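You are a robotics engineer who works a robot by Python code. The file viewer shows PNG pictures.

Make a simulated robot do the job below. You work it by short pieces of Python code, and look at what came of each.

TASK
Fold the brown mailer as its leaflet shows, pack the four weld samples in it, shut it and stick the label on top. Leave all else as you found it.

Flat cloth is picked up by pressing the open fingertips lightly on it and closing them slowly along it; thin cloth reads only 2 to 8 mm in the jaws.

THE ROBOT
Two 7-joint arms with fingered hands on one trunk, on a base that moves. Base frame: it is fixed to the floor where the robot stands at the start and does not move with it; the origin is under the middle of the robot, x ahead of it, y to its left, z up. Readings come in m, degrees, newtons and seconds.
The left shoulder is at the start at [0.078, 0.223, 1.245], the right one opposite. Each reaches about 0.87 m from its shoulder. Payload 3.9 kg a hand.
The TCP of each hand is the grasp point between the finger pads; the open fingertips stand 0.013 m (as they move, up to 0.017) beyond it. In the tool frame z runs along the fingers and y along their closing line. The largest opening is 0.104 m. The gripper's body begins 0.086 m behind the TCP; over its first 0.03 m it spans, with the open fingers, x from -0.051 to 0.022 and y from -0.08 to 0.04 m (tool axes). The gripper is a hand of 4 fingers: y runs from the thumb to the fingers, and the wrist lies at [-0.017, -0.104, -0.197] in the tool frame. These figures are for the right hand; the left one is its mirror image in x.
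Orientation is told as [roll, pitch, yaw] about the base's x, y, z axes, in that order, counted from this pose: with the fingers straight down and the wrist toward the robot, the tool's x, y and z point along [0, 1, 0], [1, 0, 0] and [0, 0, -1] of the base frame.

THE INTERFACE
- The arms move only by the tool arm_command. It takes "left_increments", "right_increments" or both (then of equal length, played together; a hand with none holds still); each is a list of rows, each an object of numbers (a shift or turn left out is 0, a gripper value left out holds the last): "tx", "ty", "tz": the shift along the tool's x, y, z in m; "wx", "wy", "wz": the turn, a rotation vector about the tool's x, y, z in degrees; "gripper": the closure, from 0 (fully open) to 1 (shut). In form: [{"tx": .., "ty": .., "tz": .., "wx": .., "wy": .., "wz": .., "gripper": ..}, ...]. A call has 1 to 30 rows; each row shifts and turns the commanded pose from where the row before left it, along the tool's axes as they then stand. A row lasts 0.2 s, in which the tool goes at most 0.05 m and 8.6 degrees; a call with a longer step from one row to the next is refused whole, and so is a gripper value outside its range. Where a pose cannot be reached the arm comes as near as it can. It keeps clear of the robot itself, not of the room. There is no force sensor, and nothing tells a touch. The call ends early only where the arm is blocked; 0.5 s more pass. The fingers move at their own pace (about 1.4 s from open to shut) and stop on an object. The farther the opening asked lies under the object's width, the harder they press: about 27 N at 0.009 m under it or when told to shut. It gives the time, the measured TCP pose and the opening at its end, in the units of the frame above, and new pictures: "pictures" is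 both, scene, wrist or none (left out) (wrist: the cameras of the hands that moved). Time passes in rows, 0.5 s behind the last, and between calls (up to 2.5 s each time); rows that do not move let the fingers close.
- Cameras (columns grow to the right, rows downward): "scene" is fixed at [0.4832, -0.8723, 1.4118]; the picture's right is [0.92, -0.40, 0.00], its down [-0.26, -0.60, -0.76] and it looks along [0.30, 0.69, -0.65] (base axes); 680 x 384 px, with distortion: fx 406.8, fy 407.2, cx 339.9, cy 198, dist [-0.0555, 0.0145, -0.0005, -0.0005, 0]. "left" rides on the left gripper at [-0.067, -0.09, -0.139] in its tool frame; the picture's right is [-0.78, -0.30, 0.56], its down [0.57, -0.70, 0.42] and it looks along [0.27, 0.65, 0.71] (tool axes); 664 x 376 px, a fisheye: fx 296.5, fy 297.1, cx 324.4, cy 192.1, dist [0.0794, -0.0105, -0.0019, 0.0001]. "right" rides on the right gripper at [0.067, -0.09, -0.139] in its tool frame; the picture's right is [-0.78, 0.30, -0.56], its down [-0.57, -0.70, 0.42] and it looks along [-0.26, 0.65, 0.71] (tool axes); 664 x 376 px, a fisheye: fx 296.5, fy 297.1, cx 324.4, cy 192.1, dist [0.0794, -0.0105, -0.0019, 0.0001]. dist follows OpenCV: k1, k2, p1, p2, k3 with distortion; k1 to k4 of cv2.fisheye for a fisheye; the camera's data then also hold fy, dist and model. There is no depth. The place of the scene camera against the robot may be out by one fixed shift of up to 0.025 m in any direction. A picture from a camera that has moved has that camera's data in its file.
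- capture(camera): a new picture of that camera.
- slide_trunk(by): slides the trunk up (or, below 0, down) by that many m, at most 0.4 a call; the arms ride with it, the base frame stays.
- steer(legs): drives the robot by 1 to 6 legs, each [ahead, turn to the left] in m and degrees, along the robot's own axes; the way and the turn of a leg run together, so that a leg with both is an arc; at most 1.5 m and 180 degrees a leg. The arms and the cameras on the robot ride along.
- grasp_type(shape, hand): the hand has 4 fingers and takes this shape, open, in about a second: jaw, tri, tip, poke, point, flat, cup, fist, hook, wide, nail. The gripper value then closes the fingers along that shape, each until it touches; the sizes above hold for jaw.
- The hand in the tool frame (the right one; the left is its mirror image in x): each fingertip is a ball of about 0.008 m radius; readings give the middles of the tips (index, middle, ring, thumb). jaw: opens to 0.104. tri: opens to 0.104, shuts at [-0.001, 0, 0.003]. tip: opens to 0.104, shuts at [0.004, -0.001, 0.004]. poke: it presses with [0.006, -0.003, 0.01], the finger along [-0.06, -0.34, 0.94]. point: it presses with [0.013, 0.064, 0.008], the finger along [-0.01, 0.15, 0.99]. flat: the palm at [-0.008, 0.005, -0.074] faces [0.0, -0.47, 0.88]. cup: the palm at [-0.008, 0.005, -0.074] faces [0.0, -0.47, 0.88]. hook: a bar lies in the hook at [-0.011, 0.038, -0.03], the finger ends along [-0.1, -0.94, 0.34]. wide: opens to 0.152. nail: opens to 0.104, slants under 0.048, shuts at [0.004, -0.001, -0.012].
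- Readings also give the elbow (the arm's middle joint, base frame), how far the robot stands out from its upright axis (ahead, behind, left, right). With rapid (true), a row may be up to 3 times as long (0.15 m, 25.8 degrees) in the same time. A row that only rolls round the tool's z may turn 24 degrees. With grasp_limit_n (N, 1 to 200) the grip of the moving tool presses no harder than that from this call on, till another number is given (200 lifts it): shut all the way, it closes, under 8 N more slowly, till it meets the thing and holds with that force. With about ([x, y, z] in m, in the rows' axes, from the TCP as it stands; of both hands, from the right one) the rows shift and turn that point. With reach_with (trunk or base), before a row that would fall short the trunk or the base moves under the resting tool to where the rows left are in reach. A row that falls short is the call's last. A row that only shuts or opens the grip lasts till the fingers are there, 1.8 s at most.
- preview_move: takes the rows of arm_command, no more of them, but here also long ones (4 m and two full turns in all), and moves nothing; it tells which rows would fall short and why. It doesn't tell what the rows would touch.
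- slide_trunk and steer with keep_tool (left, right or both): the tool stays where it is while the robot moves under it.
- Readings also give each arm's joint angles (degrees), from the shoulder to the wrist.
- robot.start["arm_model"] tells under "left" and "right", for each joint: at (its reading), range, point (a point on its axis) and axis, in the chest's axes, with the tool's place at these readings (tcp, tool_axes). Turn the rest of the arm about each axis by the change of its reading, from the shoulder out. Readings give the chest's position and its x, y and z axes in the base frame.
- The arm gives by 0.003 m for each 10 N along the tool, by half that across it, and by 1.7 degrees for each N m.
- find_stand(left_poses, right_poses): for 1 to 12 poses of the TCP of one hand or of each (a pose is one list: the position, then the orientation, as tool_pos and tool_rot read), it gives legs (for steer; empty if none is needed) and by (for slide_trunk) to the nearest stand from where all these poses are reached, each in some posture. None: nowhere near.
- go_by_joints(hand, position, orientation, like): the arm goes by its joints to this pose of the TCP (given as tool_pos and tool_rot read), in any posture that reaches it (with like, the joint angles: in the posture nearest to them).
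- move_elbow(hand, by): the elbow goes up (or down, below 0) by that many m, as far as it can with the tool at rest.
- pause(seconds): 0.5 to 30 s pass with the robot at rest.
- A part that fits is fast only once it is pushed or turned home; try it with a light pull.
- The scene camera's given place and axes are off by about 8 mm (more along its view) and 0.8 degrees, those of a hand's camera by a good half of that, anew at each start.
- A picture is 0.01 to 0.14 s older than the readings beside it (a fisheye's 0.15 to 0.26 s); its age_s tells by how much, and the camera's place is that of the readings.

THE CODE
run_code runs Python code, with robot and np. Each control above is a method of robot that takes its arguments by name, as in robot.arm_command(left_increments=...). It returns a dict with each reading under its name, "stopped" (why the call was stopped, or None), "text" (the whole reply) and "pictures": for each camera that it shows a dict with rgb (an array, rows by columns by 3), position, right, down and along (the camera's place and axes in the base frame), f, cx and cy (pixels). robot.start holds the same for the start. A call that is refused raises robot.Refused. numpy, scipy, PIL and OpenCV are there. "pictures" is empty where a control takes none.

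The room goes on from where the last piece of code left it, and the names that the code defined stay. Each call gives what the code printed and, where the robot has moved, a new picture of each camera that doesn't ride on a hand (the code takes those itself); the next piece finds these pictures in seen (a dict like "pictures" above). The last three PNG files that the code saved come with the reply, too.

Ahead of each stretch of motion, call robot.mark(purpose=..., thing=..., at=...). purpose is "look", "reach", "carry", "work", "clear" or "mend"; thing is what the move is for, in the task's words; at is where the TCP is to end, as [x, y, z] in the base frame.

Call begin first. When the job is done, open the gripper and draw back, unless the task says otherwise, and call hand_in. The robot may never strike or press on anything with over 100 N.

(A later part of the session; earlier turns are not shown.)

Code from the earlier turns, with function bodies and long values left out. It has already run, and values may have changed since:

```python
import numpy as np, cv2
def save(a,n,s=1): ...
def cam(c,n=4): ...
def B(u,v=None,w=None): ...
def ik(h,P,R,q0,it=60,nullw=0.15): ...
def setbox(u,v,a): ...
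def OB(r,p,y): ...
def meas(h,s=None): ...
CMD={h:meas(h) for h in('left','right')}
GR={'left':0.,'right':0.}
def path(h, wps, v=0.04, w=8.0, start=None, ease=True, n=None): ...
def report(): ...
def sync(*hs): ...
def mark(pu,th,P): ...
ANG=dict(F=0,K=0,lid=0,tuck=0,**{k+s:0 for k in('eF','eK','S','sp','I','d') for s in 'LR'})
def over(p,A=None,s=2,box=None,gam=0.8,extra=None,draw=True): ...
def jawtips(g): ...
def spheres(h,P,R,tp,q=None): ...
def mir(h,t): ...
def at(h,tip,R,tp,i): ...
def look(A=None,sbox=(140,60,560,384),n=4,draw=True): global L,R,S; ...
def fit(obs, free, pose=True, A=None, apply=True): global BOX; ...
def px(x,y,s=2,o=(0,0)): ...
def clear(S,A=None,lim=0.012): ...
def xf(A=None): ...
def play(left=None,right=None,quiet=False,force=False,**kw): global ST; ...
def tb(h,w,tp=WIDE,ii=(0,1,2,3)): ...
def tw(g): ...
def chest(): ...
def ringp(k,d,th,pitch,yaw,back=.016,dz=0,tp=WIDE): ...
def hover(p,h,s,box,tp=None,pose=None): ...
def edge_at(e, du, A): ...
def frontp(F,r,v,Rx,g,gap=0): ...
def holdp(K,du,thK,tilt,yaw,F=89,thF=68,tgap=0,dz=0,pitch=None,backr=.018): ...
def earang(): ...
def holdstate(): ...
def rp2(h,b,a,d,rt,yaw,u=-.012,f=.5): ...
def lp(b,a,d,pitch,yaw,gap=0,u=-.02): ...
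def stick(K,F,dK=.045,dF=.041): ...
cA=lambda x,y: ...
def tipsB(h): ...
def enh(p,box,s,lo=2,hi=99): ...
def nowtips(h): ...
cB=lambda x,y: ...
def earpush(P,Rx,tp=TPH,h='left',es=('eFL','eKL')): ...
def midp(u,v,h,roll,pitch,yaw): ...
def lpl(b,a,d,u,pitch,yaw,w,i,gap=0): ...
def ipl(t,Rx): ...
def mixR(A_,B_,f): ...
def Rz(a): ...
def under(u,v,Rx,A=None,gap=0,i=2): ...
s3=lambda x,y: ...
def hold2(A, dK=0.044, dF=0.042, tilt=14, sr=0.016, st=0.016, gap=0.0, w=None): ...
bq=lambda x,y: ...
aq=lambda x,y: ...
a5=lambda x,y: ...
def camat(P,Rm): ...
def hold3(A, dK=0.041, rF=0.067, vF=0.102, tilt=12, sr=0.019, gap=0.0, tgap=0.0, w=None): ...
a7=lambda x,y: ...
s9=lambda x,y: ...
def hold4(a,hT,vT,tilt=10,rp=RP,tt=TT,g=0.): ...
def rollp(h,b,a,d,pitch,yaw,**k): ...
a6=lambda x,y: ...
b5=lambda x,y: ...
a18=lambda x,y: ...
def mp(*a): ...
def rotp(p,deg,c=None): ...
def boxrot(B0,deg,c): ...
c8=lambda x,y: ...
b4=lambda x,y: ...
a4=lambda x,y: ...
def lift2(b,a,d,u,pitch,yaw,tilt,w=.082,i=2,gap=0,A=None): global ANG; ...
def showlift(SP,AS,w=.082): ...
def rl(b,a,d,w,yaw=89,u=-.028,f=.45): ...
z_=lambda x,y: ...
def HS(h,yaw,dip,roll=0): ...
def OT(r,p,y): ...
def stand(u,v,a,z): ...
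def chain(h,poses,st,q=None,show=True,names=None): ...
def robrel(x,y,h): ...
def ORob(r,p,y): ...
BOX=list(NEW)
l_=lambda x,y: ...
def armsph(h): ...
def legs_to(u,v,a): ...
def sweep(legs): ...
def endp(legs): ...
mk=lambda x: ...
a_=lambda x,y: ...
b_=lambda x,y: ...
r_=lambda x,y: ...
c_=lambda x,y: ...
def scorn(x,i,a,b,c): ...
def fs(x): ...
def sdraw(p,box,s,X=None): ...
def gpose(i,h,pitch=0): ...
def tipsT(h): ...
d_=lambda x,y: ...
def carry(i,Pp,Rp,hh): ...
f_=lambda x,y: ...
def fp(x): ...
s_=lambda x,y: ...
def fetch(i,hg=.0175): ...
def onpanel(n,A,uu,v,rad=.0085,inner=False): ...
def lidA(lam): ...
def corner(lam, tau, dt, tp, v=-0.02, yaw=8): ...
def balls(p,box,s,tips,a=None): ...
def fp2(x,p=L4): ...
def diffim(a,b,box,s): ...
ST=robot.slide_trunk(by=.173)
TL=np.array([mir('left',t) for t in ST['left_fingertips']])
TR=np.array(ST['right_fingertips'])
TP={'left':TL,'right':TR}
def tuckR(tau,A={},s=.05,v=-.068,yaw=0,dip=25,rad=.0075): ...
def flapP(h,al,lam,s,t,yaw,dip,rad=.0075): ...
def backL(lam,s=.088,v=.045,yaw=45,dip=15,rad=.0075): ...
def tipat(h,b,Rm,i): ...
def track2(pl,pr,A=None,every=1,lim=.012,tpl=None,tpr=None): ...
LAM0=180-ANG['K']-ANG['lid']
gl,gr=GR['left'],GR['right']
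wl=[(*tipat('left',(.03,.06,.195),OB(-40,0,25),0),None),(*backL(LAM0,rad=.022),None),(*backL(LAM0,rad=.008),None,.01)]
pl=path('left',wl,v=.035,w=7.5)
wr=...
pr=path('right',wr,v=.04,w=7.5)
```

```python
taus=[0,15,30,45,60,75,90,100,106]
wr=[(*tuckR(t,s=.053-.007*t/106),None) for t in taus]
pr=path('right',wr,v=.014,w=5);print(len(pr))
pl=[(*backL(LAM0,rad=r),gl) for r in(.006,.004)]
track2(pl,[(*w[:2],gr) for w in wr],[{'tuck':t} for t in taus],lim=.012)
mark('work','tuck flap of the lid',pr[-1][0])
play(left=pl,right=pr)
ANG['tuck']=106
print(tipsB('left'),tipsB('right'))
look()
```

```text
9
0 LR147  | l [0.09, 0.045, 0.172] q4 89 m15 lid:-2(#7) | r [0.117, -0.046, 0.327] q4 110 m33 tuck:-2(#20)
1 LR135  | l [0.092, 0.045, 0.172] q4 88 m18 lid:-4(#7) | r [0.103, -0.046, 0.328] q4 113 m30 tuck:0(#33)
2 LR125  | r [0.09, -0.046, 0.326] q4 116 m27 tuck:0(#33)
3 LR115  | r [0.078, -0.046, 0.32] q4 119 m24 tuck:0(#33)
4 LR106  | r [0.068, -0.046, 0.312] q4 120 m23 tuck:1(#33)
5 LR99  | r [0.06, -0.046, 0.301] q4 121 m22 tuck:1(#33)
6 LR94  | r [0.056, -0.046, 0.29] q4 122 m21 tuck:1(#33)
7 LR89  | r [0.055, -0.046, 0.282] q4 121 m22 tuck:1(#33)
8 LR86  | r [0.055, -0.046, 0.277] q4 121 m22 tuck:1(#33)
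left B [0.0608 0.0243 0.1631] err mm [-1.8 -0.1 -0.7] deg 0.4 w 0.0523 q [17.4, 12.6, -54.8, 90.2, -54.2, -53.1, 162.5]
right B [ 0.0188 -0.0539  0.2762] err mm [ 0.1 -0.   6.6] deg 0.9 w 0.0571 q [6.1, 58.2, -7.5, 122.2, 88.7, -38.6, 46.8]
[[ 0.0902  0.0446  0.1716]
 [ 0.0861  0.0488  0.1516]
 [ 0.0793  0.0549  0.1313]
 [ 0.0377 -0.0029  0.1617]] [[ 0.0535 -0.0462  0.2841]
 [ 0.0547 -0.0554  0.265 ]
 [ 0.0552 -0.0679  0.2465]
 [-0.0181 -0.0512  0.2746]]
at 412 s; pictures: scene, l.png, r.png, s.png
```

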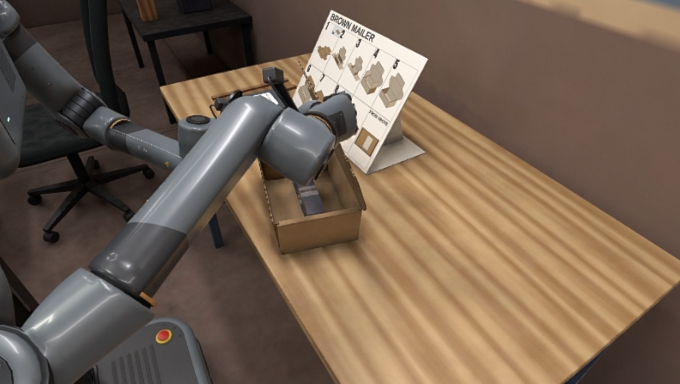

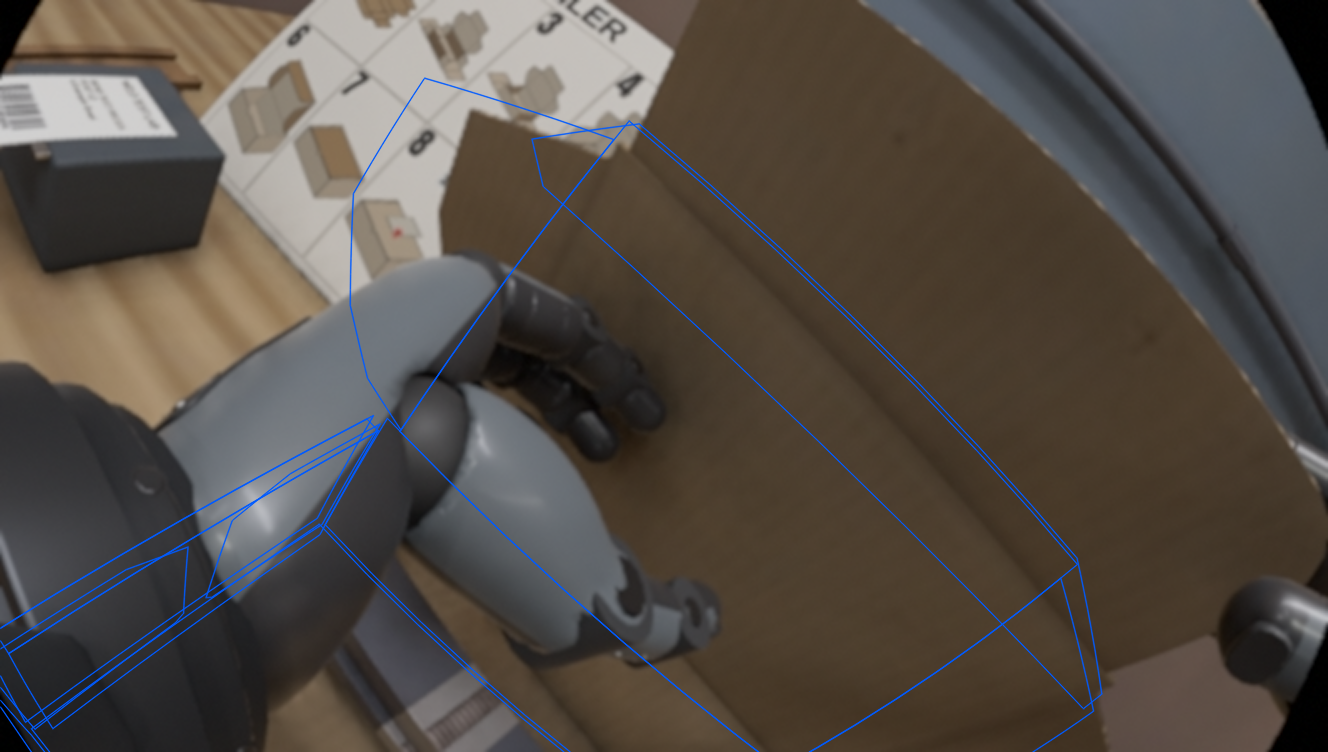

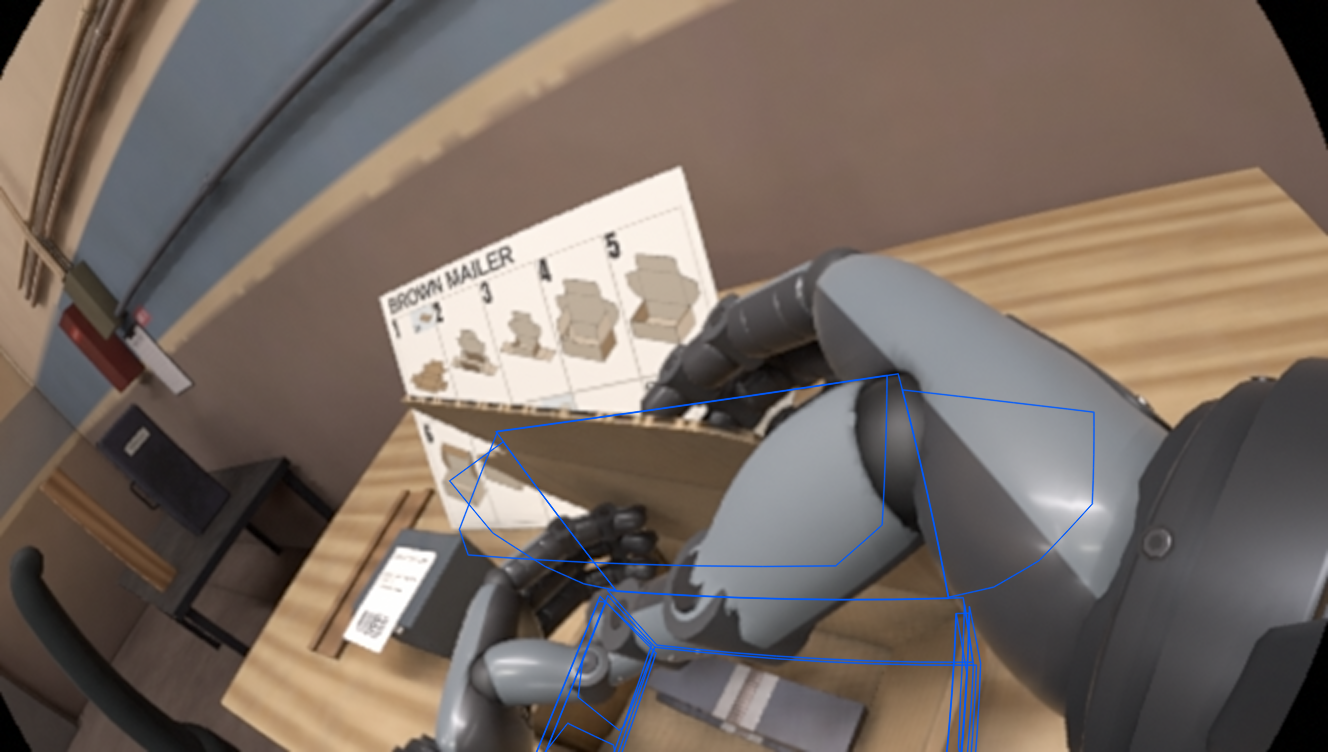

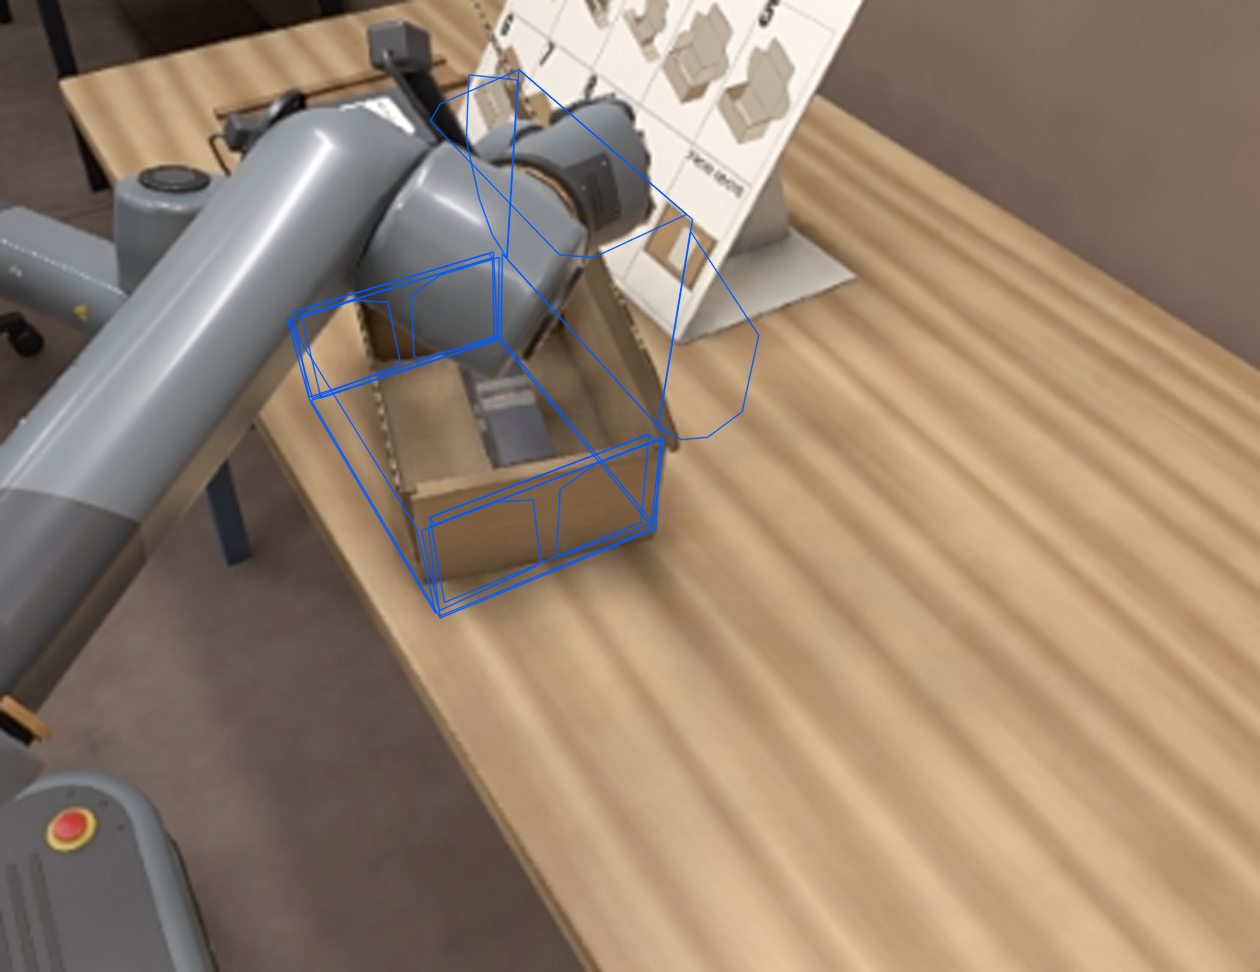

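```python
S=cam('scene',8);L=cam('left',8);R=cam('right',8)
save(enh(S,(240,50,400,270),5),'s.png');save(enh(R,(190,170,520,376),4),'r.png');save(enh(L,(180,0,664,376),2.7,lo=1,hi=92),'l.png')
```

```text
at 412 s; pictures: s.png, r.png, l.png
```

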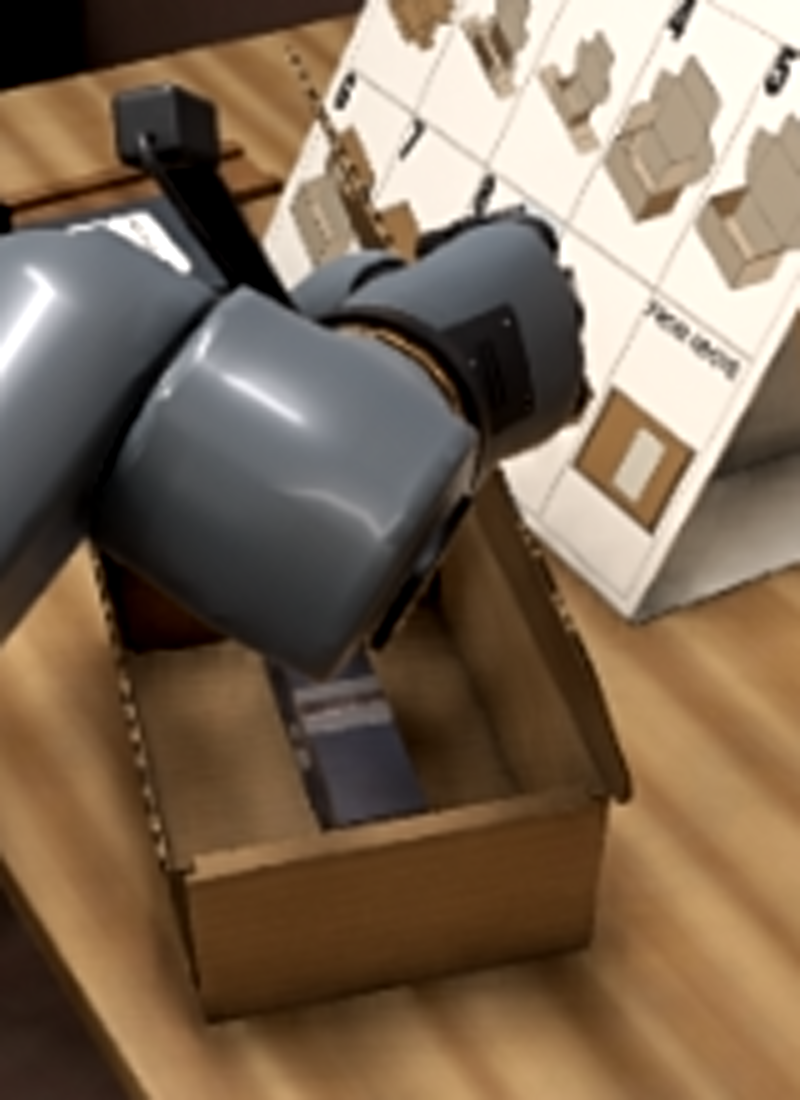

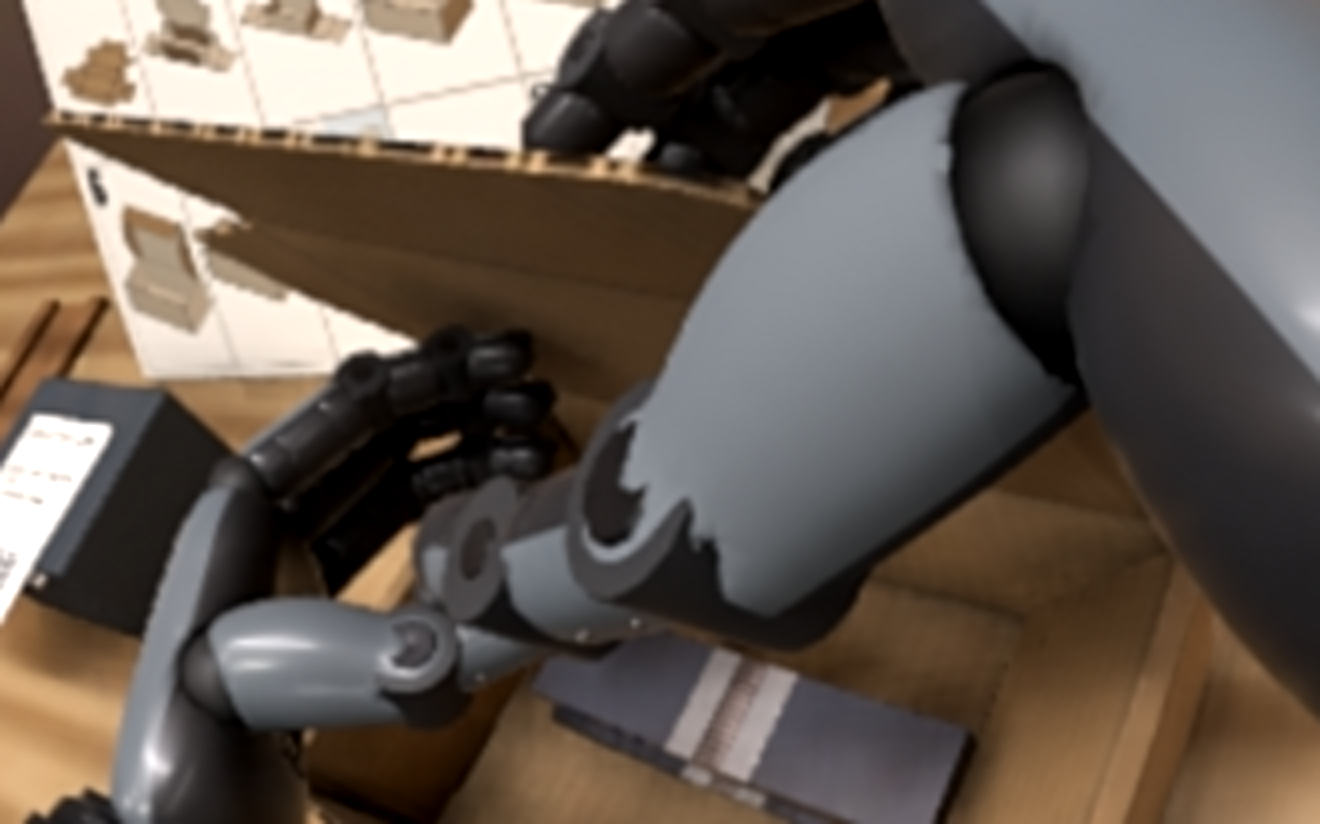

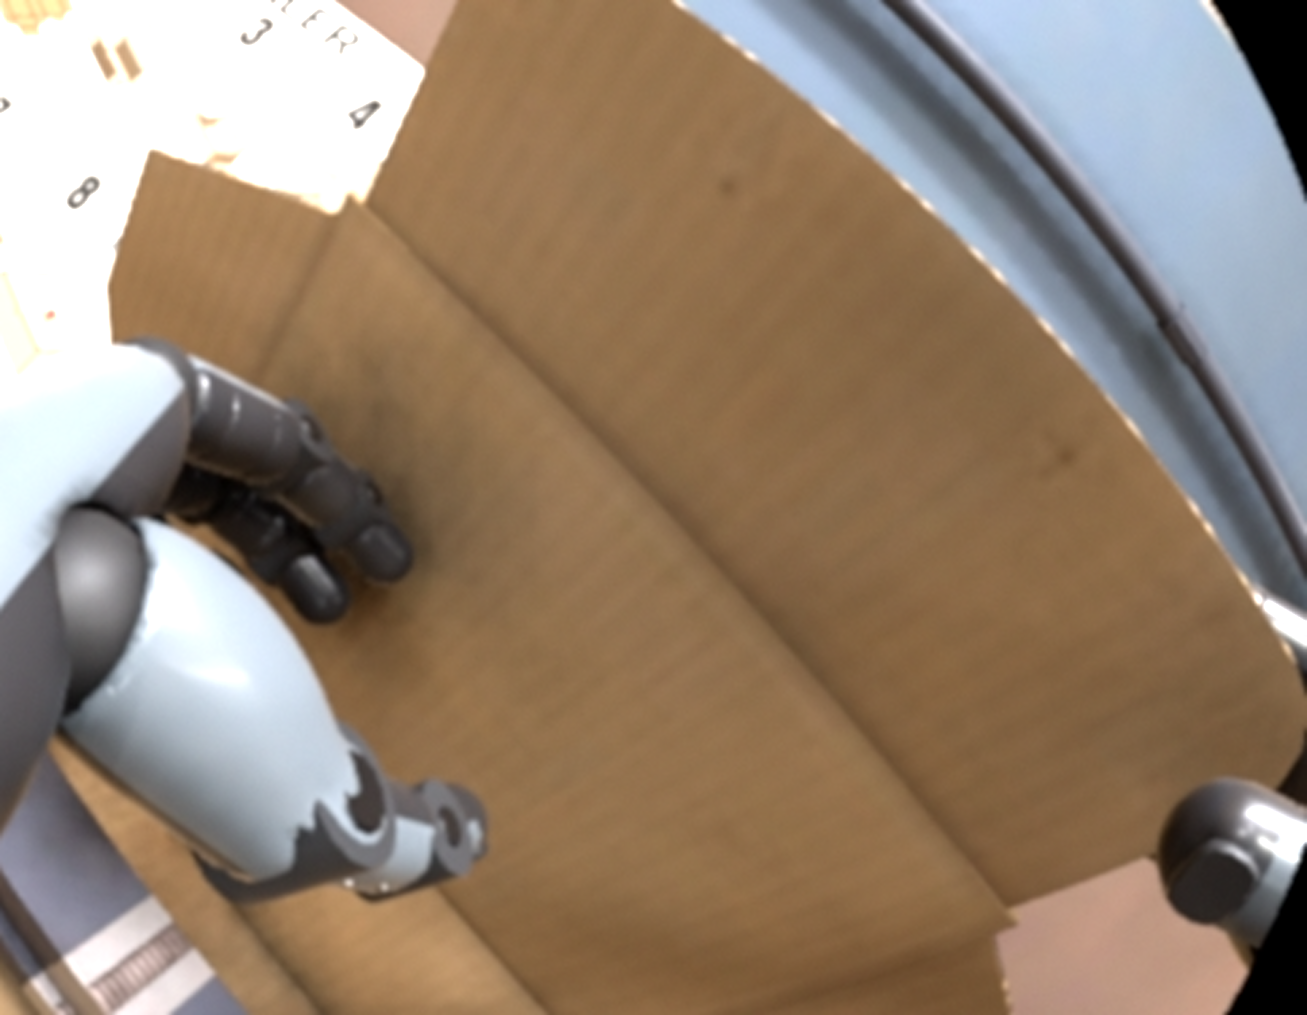

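```python
s_=lambda x,y:px(x,y,5,(240,50));r_=lambda x,y:px(x,y,4,(190,170));l_=lambda x,y:px(x,y,2.7,(180,0))
ANG.update(tuck=25,lid=15);BOX0=list(BOX);BOX=[-.05,.2,-18];setbox(*BOX)
obs=[(S,s_(205,1020),'SR',-.081,-.1235,0),(S,s_(590,945),'SR',.081,-.1235,0),(S,s_(610,798),'SR',.081,-.206,0),(S,s_(187,882),'SR',-.081,-.206,0),(S,s_(168,868),'F',-.162,-.119),(S,s_(285,42),'tuck',.392,.092),
(L,l_(152,150),'dL',.282,.186),(L,l_(110,290),'dL',.228,.186),(L,l_(355,195),'lid',.316,.112),(L,l_(1018,922),'lid',.316,-.112),
(R,r_(47,120),'tuck',.392,.095),(R,r_(1022,618),'floor',.079,-.115,.003),(R,r_(228,225),'lid',.316,.112)]
fit(obs,['lid','tuck','K','F'])
print(tipsB('left'),tipsB('right'));X=xf()
print('L in lid',(tipsB('left')-X['lid'][1])@X['lid'][0]);print('R in tuck',(tipsB('right')-X['tuck'][1])@X['tuck'][0])
save(over(L),'l.png');save(over(R),'r.png');save(over(S,None,3,(140,20,560,344)),'s.png')
```

```text
box [ -0.0425   0.2022 -17.4773] {'lid': 25.9, 'tuck': 5.0, 'K': 82.8, 'F': 87.5} res [-1.3 -1.7 -0.1 -1.4 -2.7 -2.1 -1.9 -4.4 -0.6 -2.9  0.3  0.9 -2.2 -2.6 -0.4 -4.3 -5.7 -4.2 -7.7 -3.3 -2.  -0.8 37.7  9.   3.3 -4.9]
[[ 0.0495  0.0434  0.1716]
 [ 0.0444  0.0464  0.1516]
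 [ 0.0364  0.0506  0.1313]
 [ 0.0107 -0.0159  0.1617]] [[ 0.0369 -0.0537  0.2841]
 [ 0.0404 -0.0623  0.265 ]
 [ 0.0441 -0.0743  0.2465]
 [-0.031  -0.0767  0.2746]]
L in lid [[ 0.2583  0.0434  0.014 ]
 [ 0.241   0.0464  0.0253]
 [ 0.2243  0.0506  0.0394]
 [ 0.2614 -0.0159  0.054 ]]
R in tuck [[ 0.3676 -0.0537 -0.0146]
 [ 0.3487 -0.0623 -0.0102]
 [ 0.3303 -0.0743 -0.0061]
 [ 0.3861 -0.0767  0.0515]]
at 412 s; pictures: l.png, r.png, s.png
```

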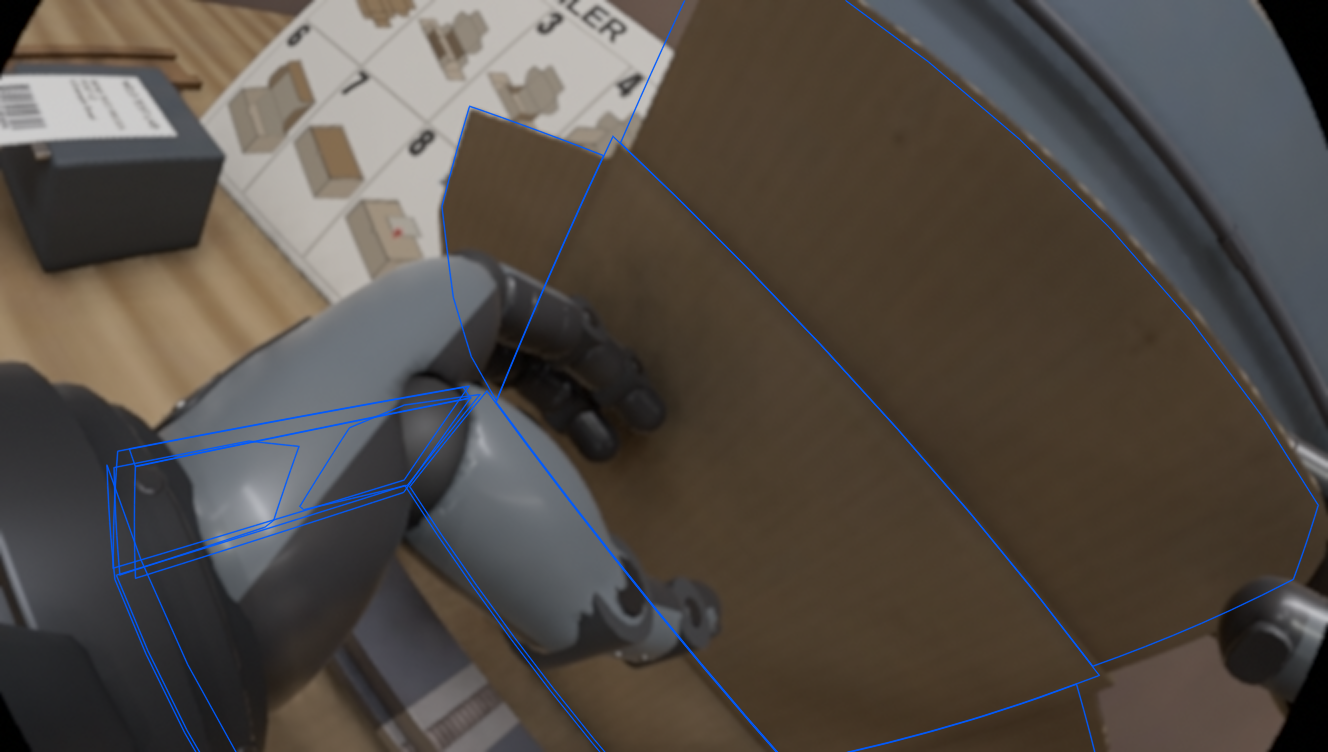

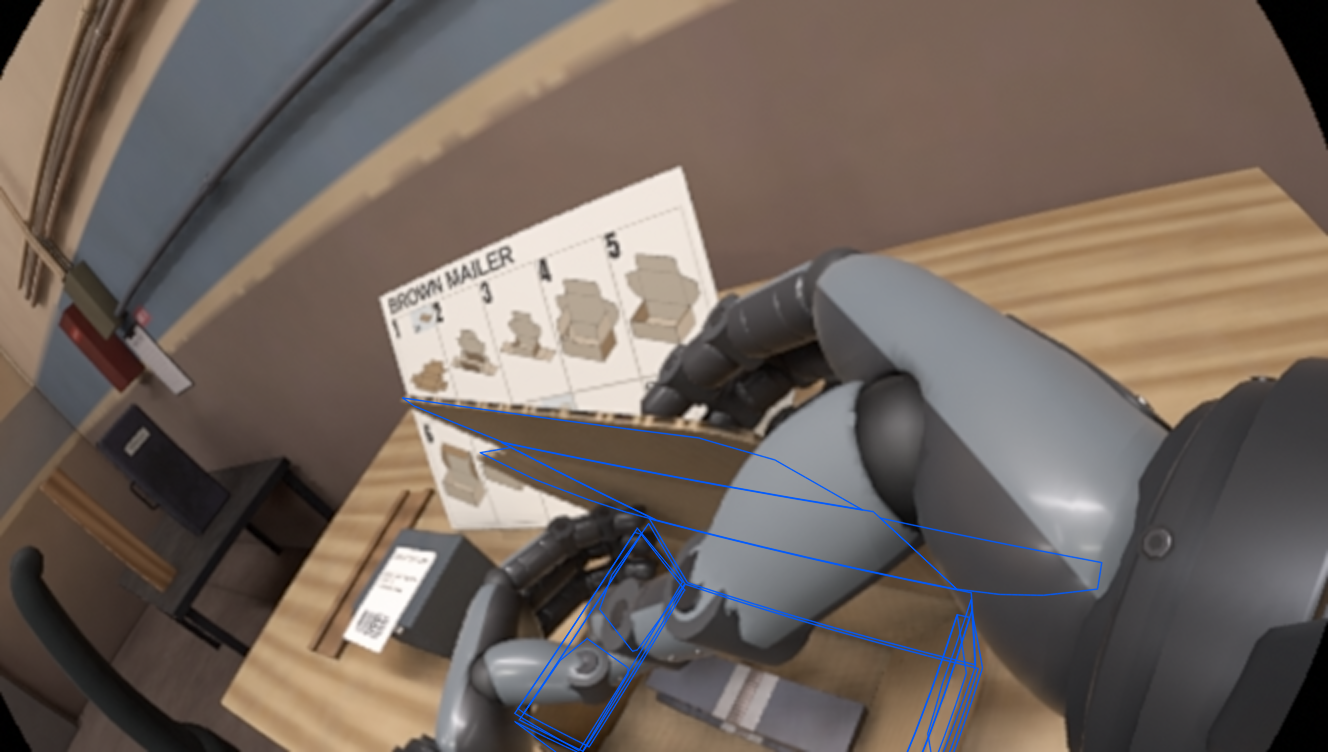

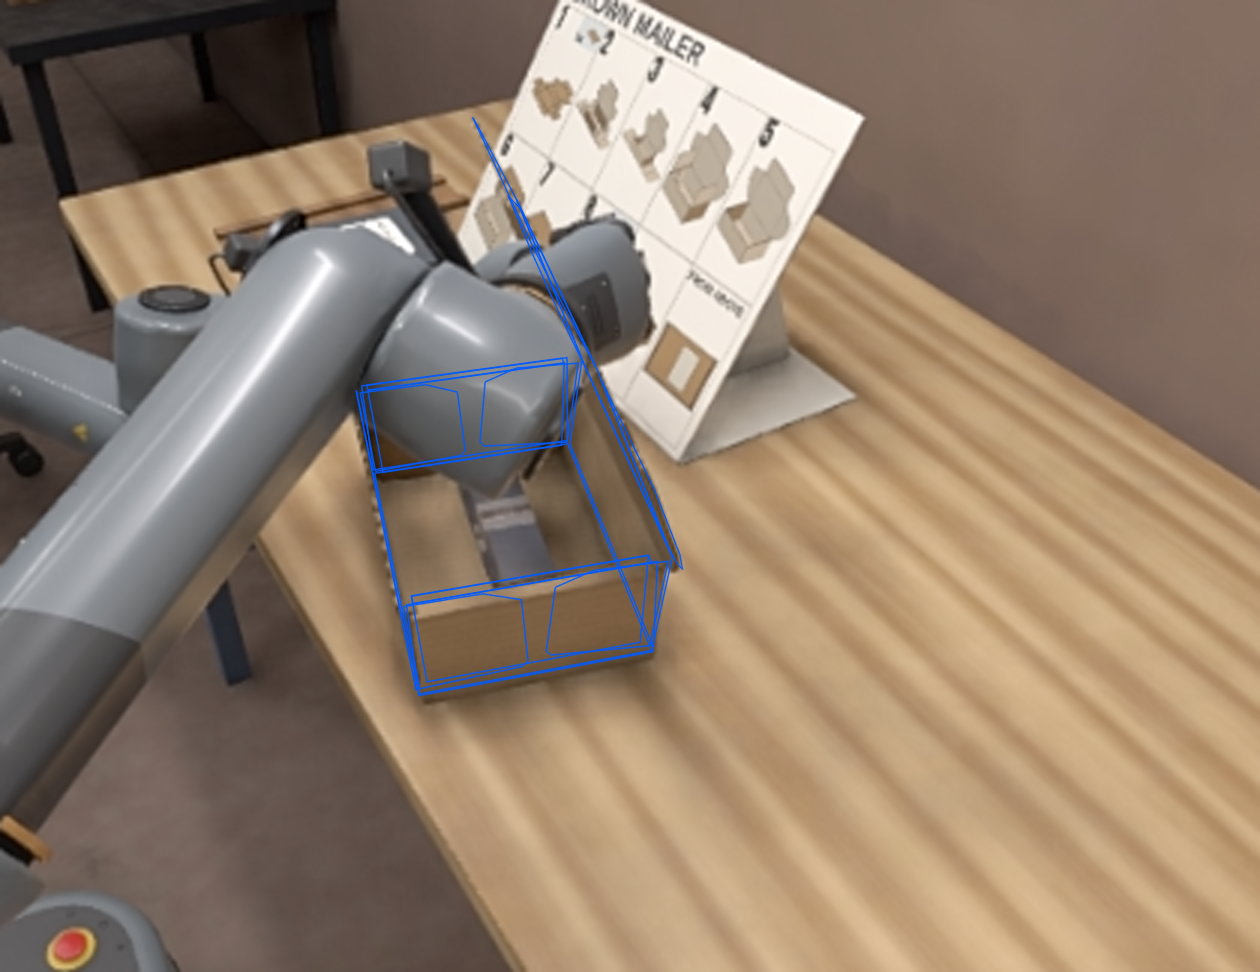

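```python
import inspect
for i,o in enumerate(obs): print(i,o[1:])
look(draw=False)
```

```text
0 (array([280.6, 253.6]), 'SR', -0.081, -0.1235, 0)
1 (array([357.6, 238.6]), 'SR', 0.081, -0.1235, 0)
2 (array([361.6, 209.2]), 'SR', 0.081, -0.206, 0)
3 (array([277., 226.]), 'SR', -0.081, -0.206, 0)
4 (array([273.2, 223.2]), 'F', -0.162, -0.119)
5 (array([296.6,  58. ]), 'tuck', 0.392, 0.092)
6 (array([235.9815,  55.2407]), 'dL', 0.282, 0.186)
7 (array([220.4259, 107.0926]), 'dL', 0.228, 0.186)
8 (array([311.1667,  71.9074]), 'lid', 0.316, 0.112)
9 (array([556.7222, 341.1667]), 'lid', 0.316, -0.112)
10 (array([201.375, 199.625]), 'tuck', 0.392, 0.095)
11 (array([445.125, 324.125]), 'floor', 0.079, -0.115, 0.003)
12 (array([246.625, 225.875]), 'lid', 0.316, 0.112)
at 412 s; pictures: l.png, r.png, s.png
```

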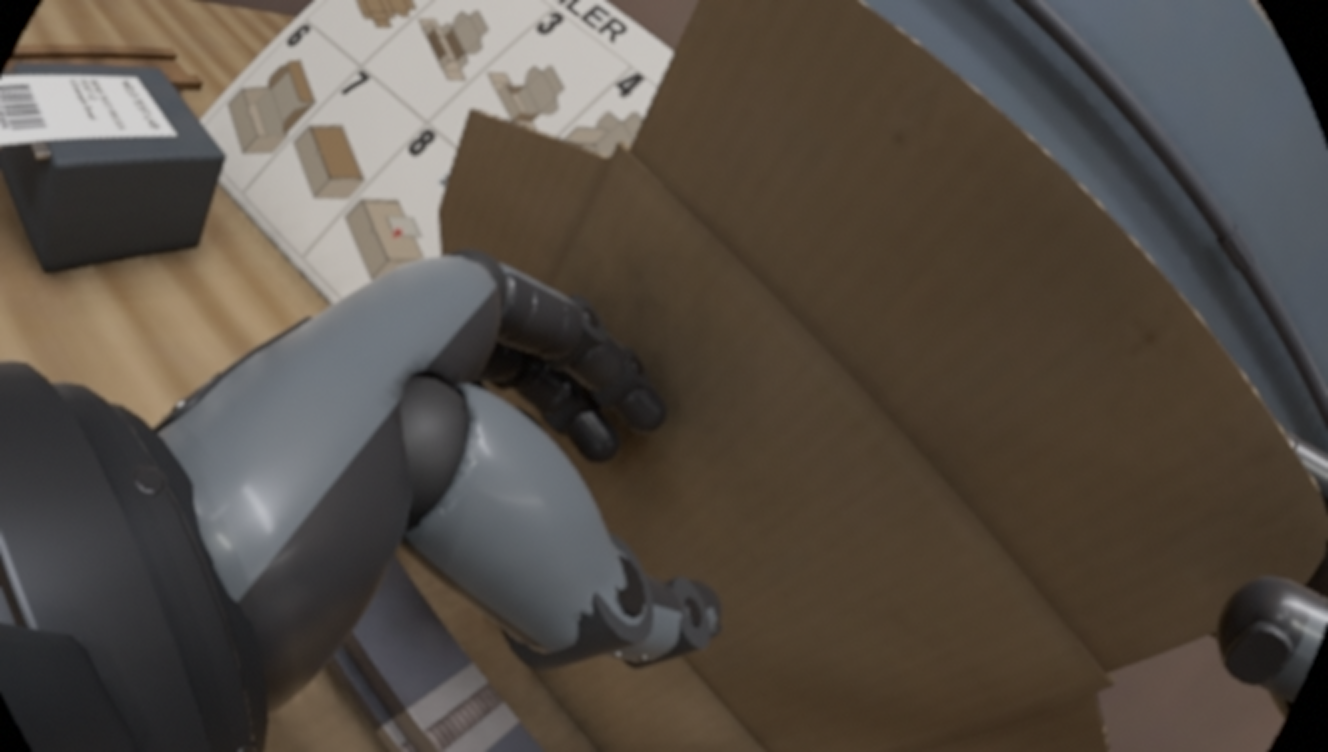

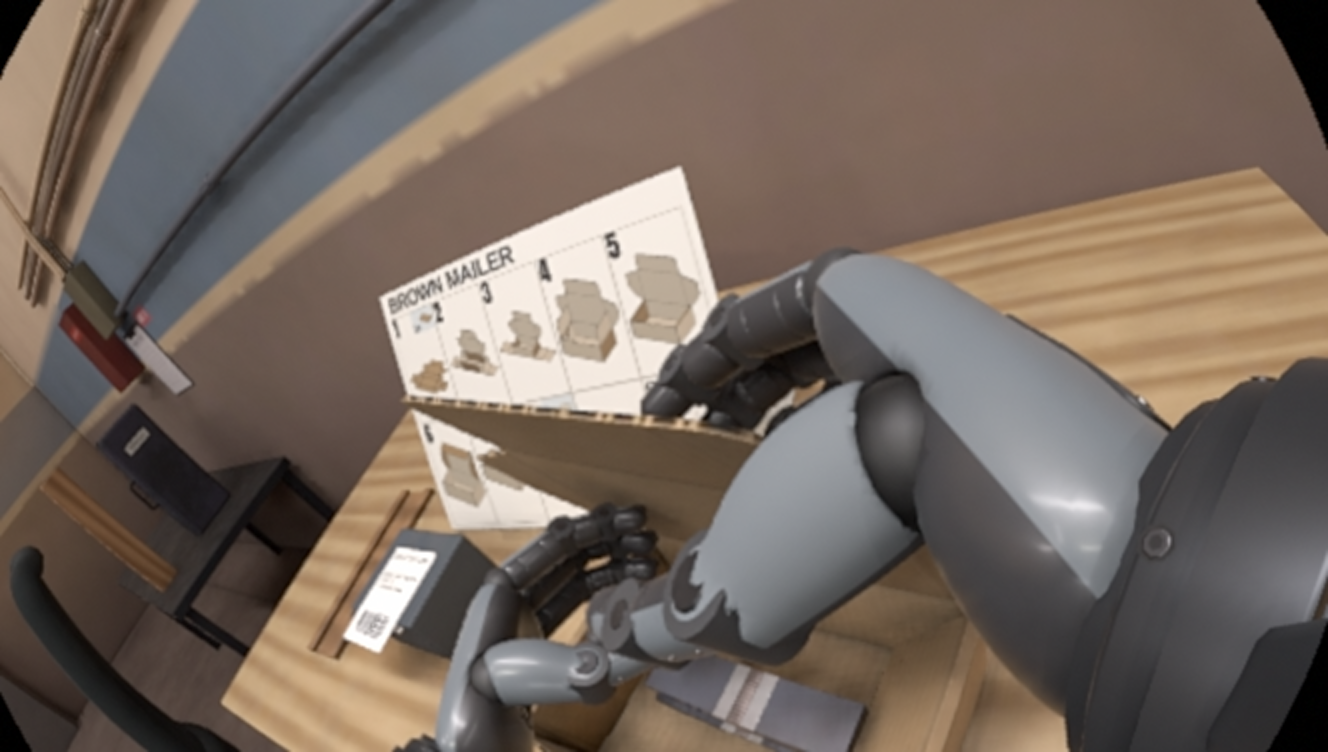

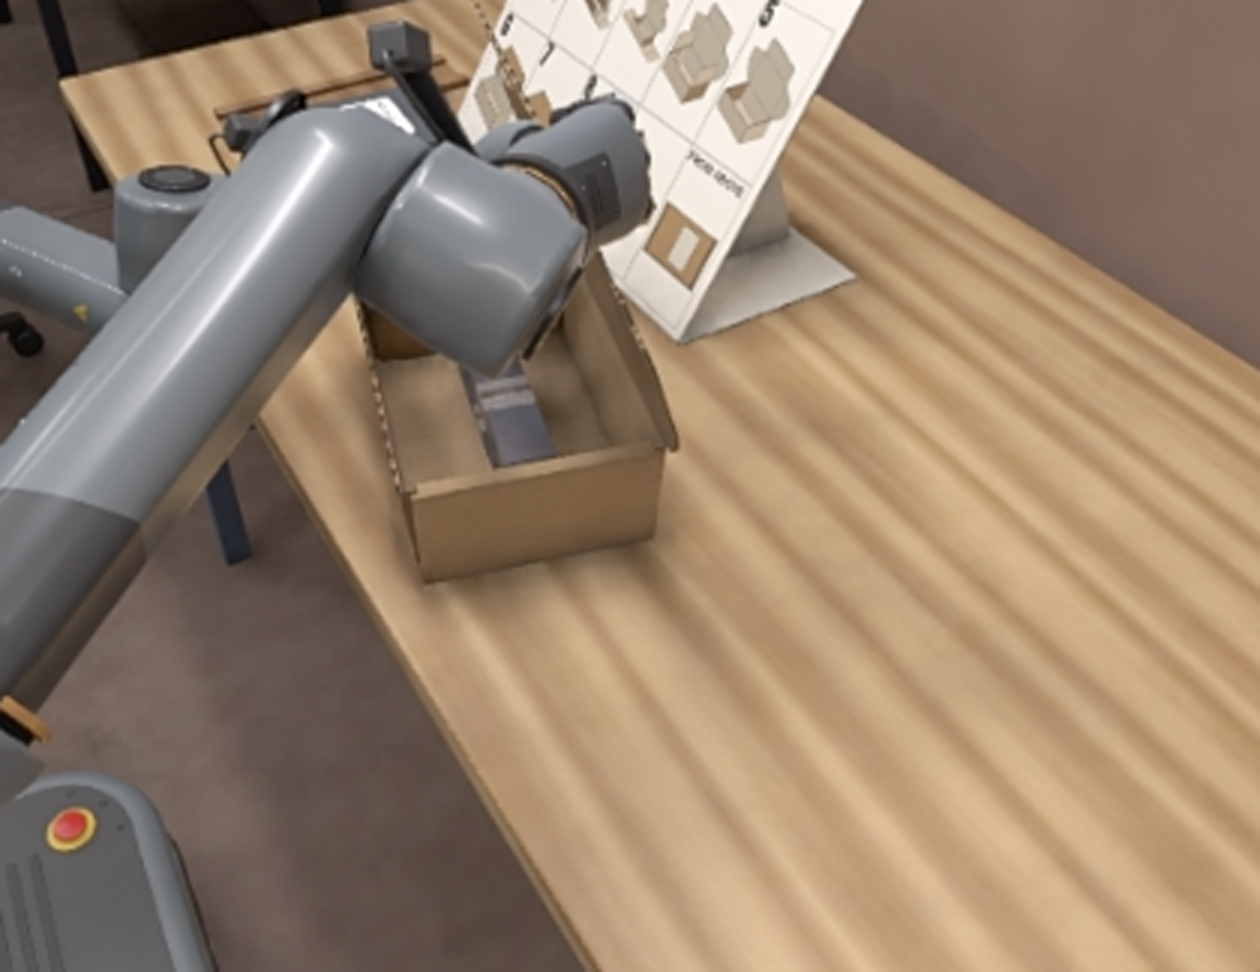

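```python
obs2=[o for i,o in enumerate(obs) if i!=11]
fit(obs2,['lid','tuck','K','F','dL'])
save(over(L),'l.png');save(over(R),'r.png');save(over(S,None,4,(220,40,440,280)),'s.png')
print(tipsB('left'),tipsB('right'))
report()
print(ST['text'])
```

```text
box [ -0.0475   0.1945 -15.6847] {'lid': 23.5, 'tuck': 4.4, 'K': 83.9, 'F': 86.7, 'dL': -0.5} res [ 0.3  2.4  1.5  0.6 -1.  -0.1 -0.2 -0.3  0.3  1.3  0.3  1.5 -0.1 -1.3 -0.2 -2.  -1.1 -0.5 -0.5  1.3 -1.2 -0.7  3.8 -2. ]
[[ 0.0535  0.0506  0.1716]
 [ 0.0485  0.0538  0.1516]
 [ 0.0406  0.0582  0.1313]
 [ 0.0129 -0.0074  0.1617]] [[ 0.0379 -0.0461  0.2841]
 [ 0.0412 -0.0548  0.265 ]
 [ 0.0445 -0.0669  0.2465]
 [-0.0307 -0.067   0.2746]]
left B [0.0294 0.0242 0.1631] err mm [-1.8 -0.5 -0.7] deg 0.4 w 0.0523 q [17.4, 12.6, -54.8, 90.2, -54.2, -53.1, 162.5]
right B [ 0.0059 -0.0614  0.2762] err mm [0.1 0.  6.6] deg 0.9 w 0.0571 q [6.1, 58.2, -7.5, 122.2, 88.7, -38.6, 46.8]
t: 412.4
left_tool_pos: [0.7202, -0.2115, 0.9431]
left_tool_rot: [-74.8, 0.0, 52.0]
left_gripper_width: 0.0523
left_shape: wide
left_fingertips: [[-0.0099, 0.0351, 0.0042], [0.0109, 0.0352, 0.0037], [0.0329, 0.0348, 0.0003], [0.0007, -0.0356, 0.0029]]
left_joint angles: [17.4, 12.6, -54.8, 90.2, -54.2, -53.1, 162.5]
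left_elbow: [0.2698, 0.078, 0.9479]
right_tool_pos: [0.6875, -0.294, 1.0562]
right_tool_rot: [65.1, -0.9, 6.7]
right_gripper_width: 0.0571
right_shape: jaw
right_fingertips: [[0.0099, 0.0348, 0.0039], [-0.0113, 0.0357, 0.0036], [-0.0334, 0.0359, 0.0], [0.0002, -0.0369, 0.0029]]
right_joint angles: [6.1, 58.2, -7.5, 122.2, 88.7, -38.6, 46.8]
right_elbow: [0.2934, -0.6424, 1.0664]
left joints allow a turn about the tool's z of: [270.0, -50.0]
right joints allow a turn about the tool's z of: [170.0, -190.0]
trunk travel left (down, up): [-0.672, 0.268]
robot x, y, heading: [0.1183, -0.1953, 5.6]
stands out: [0.633, 0.239, 0.328, 0.546]
chest position: [0.1195, -0.1932, 1.2201]
chest axes: [[0.995, 0.0998, 0.0002], [-0.0998, 0.995, 0.0001], [-0.0002, -0.0001, 1.0]]
at 412 s; pictures: l.png, r.png, s.png
```

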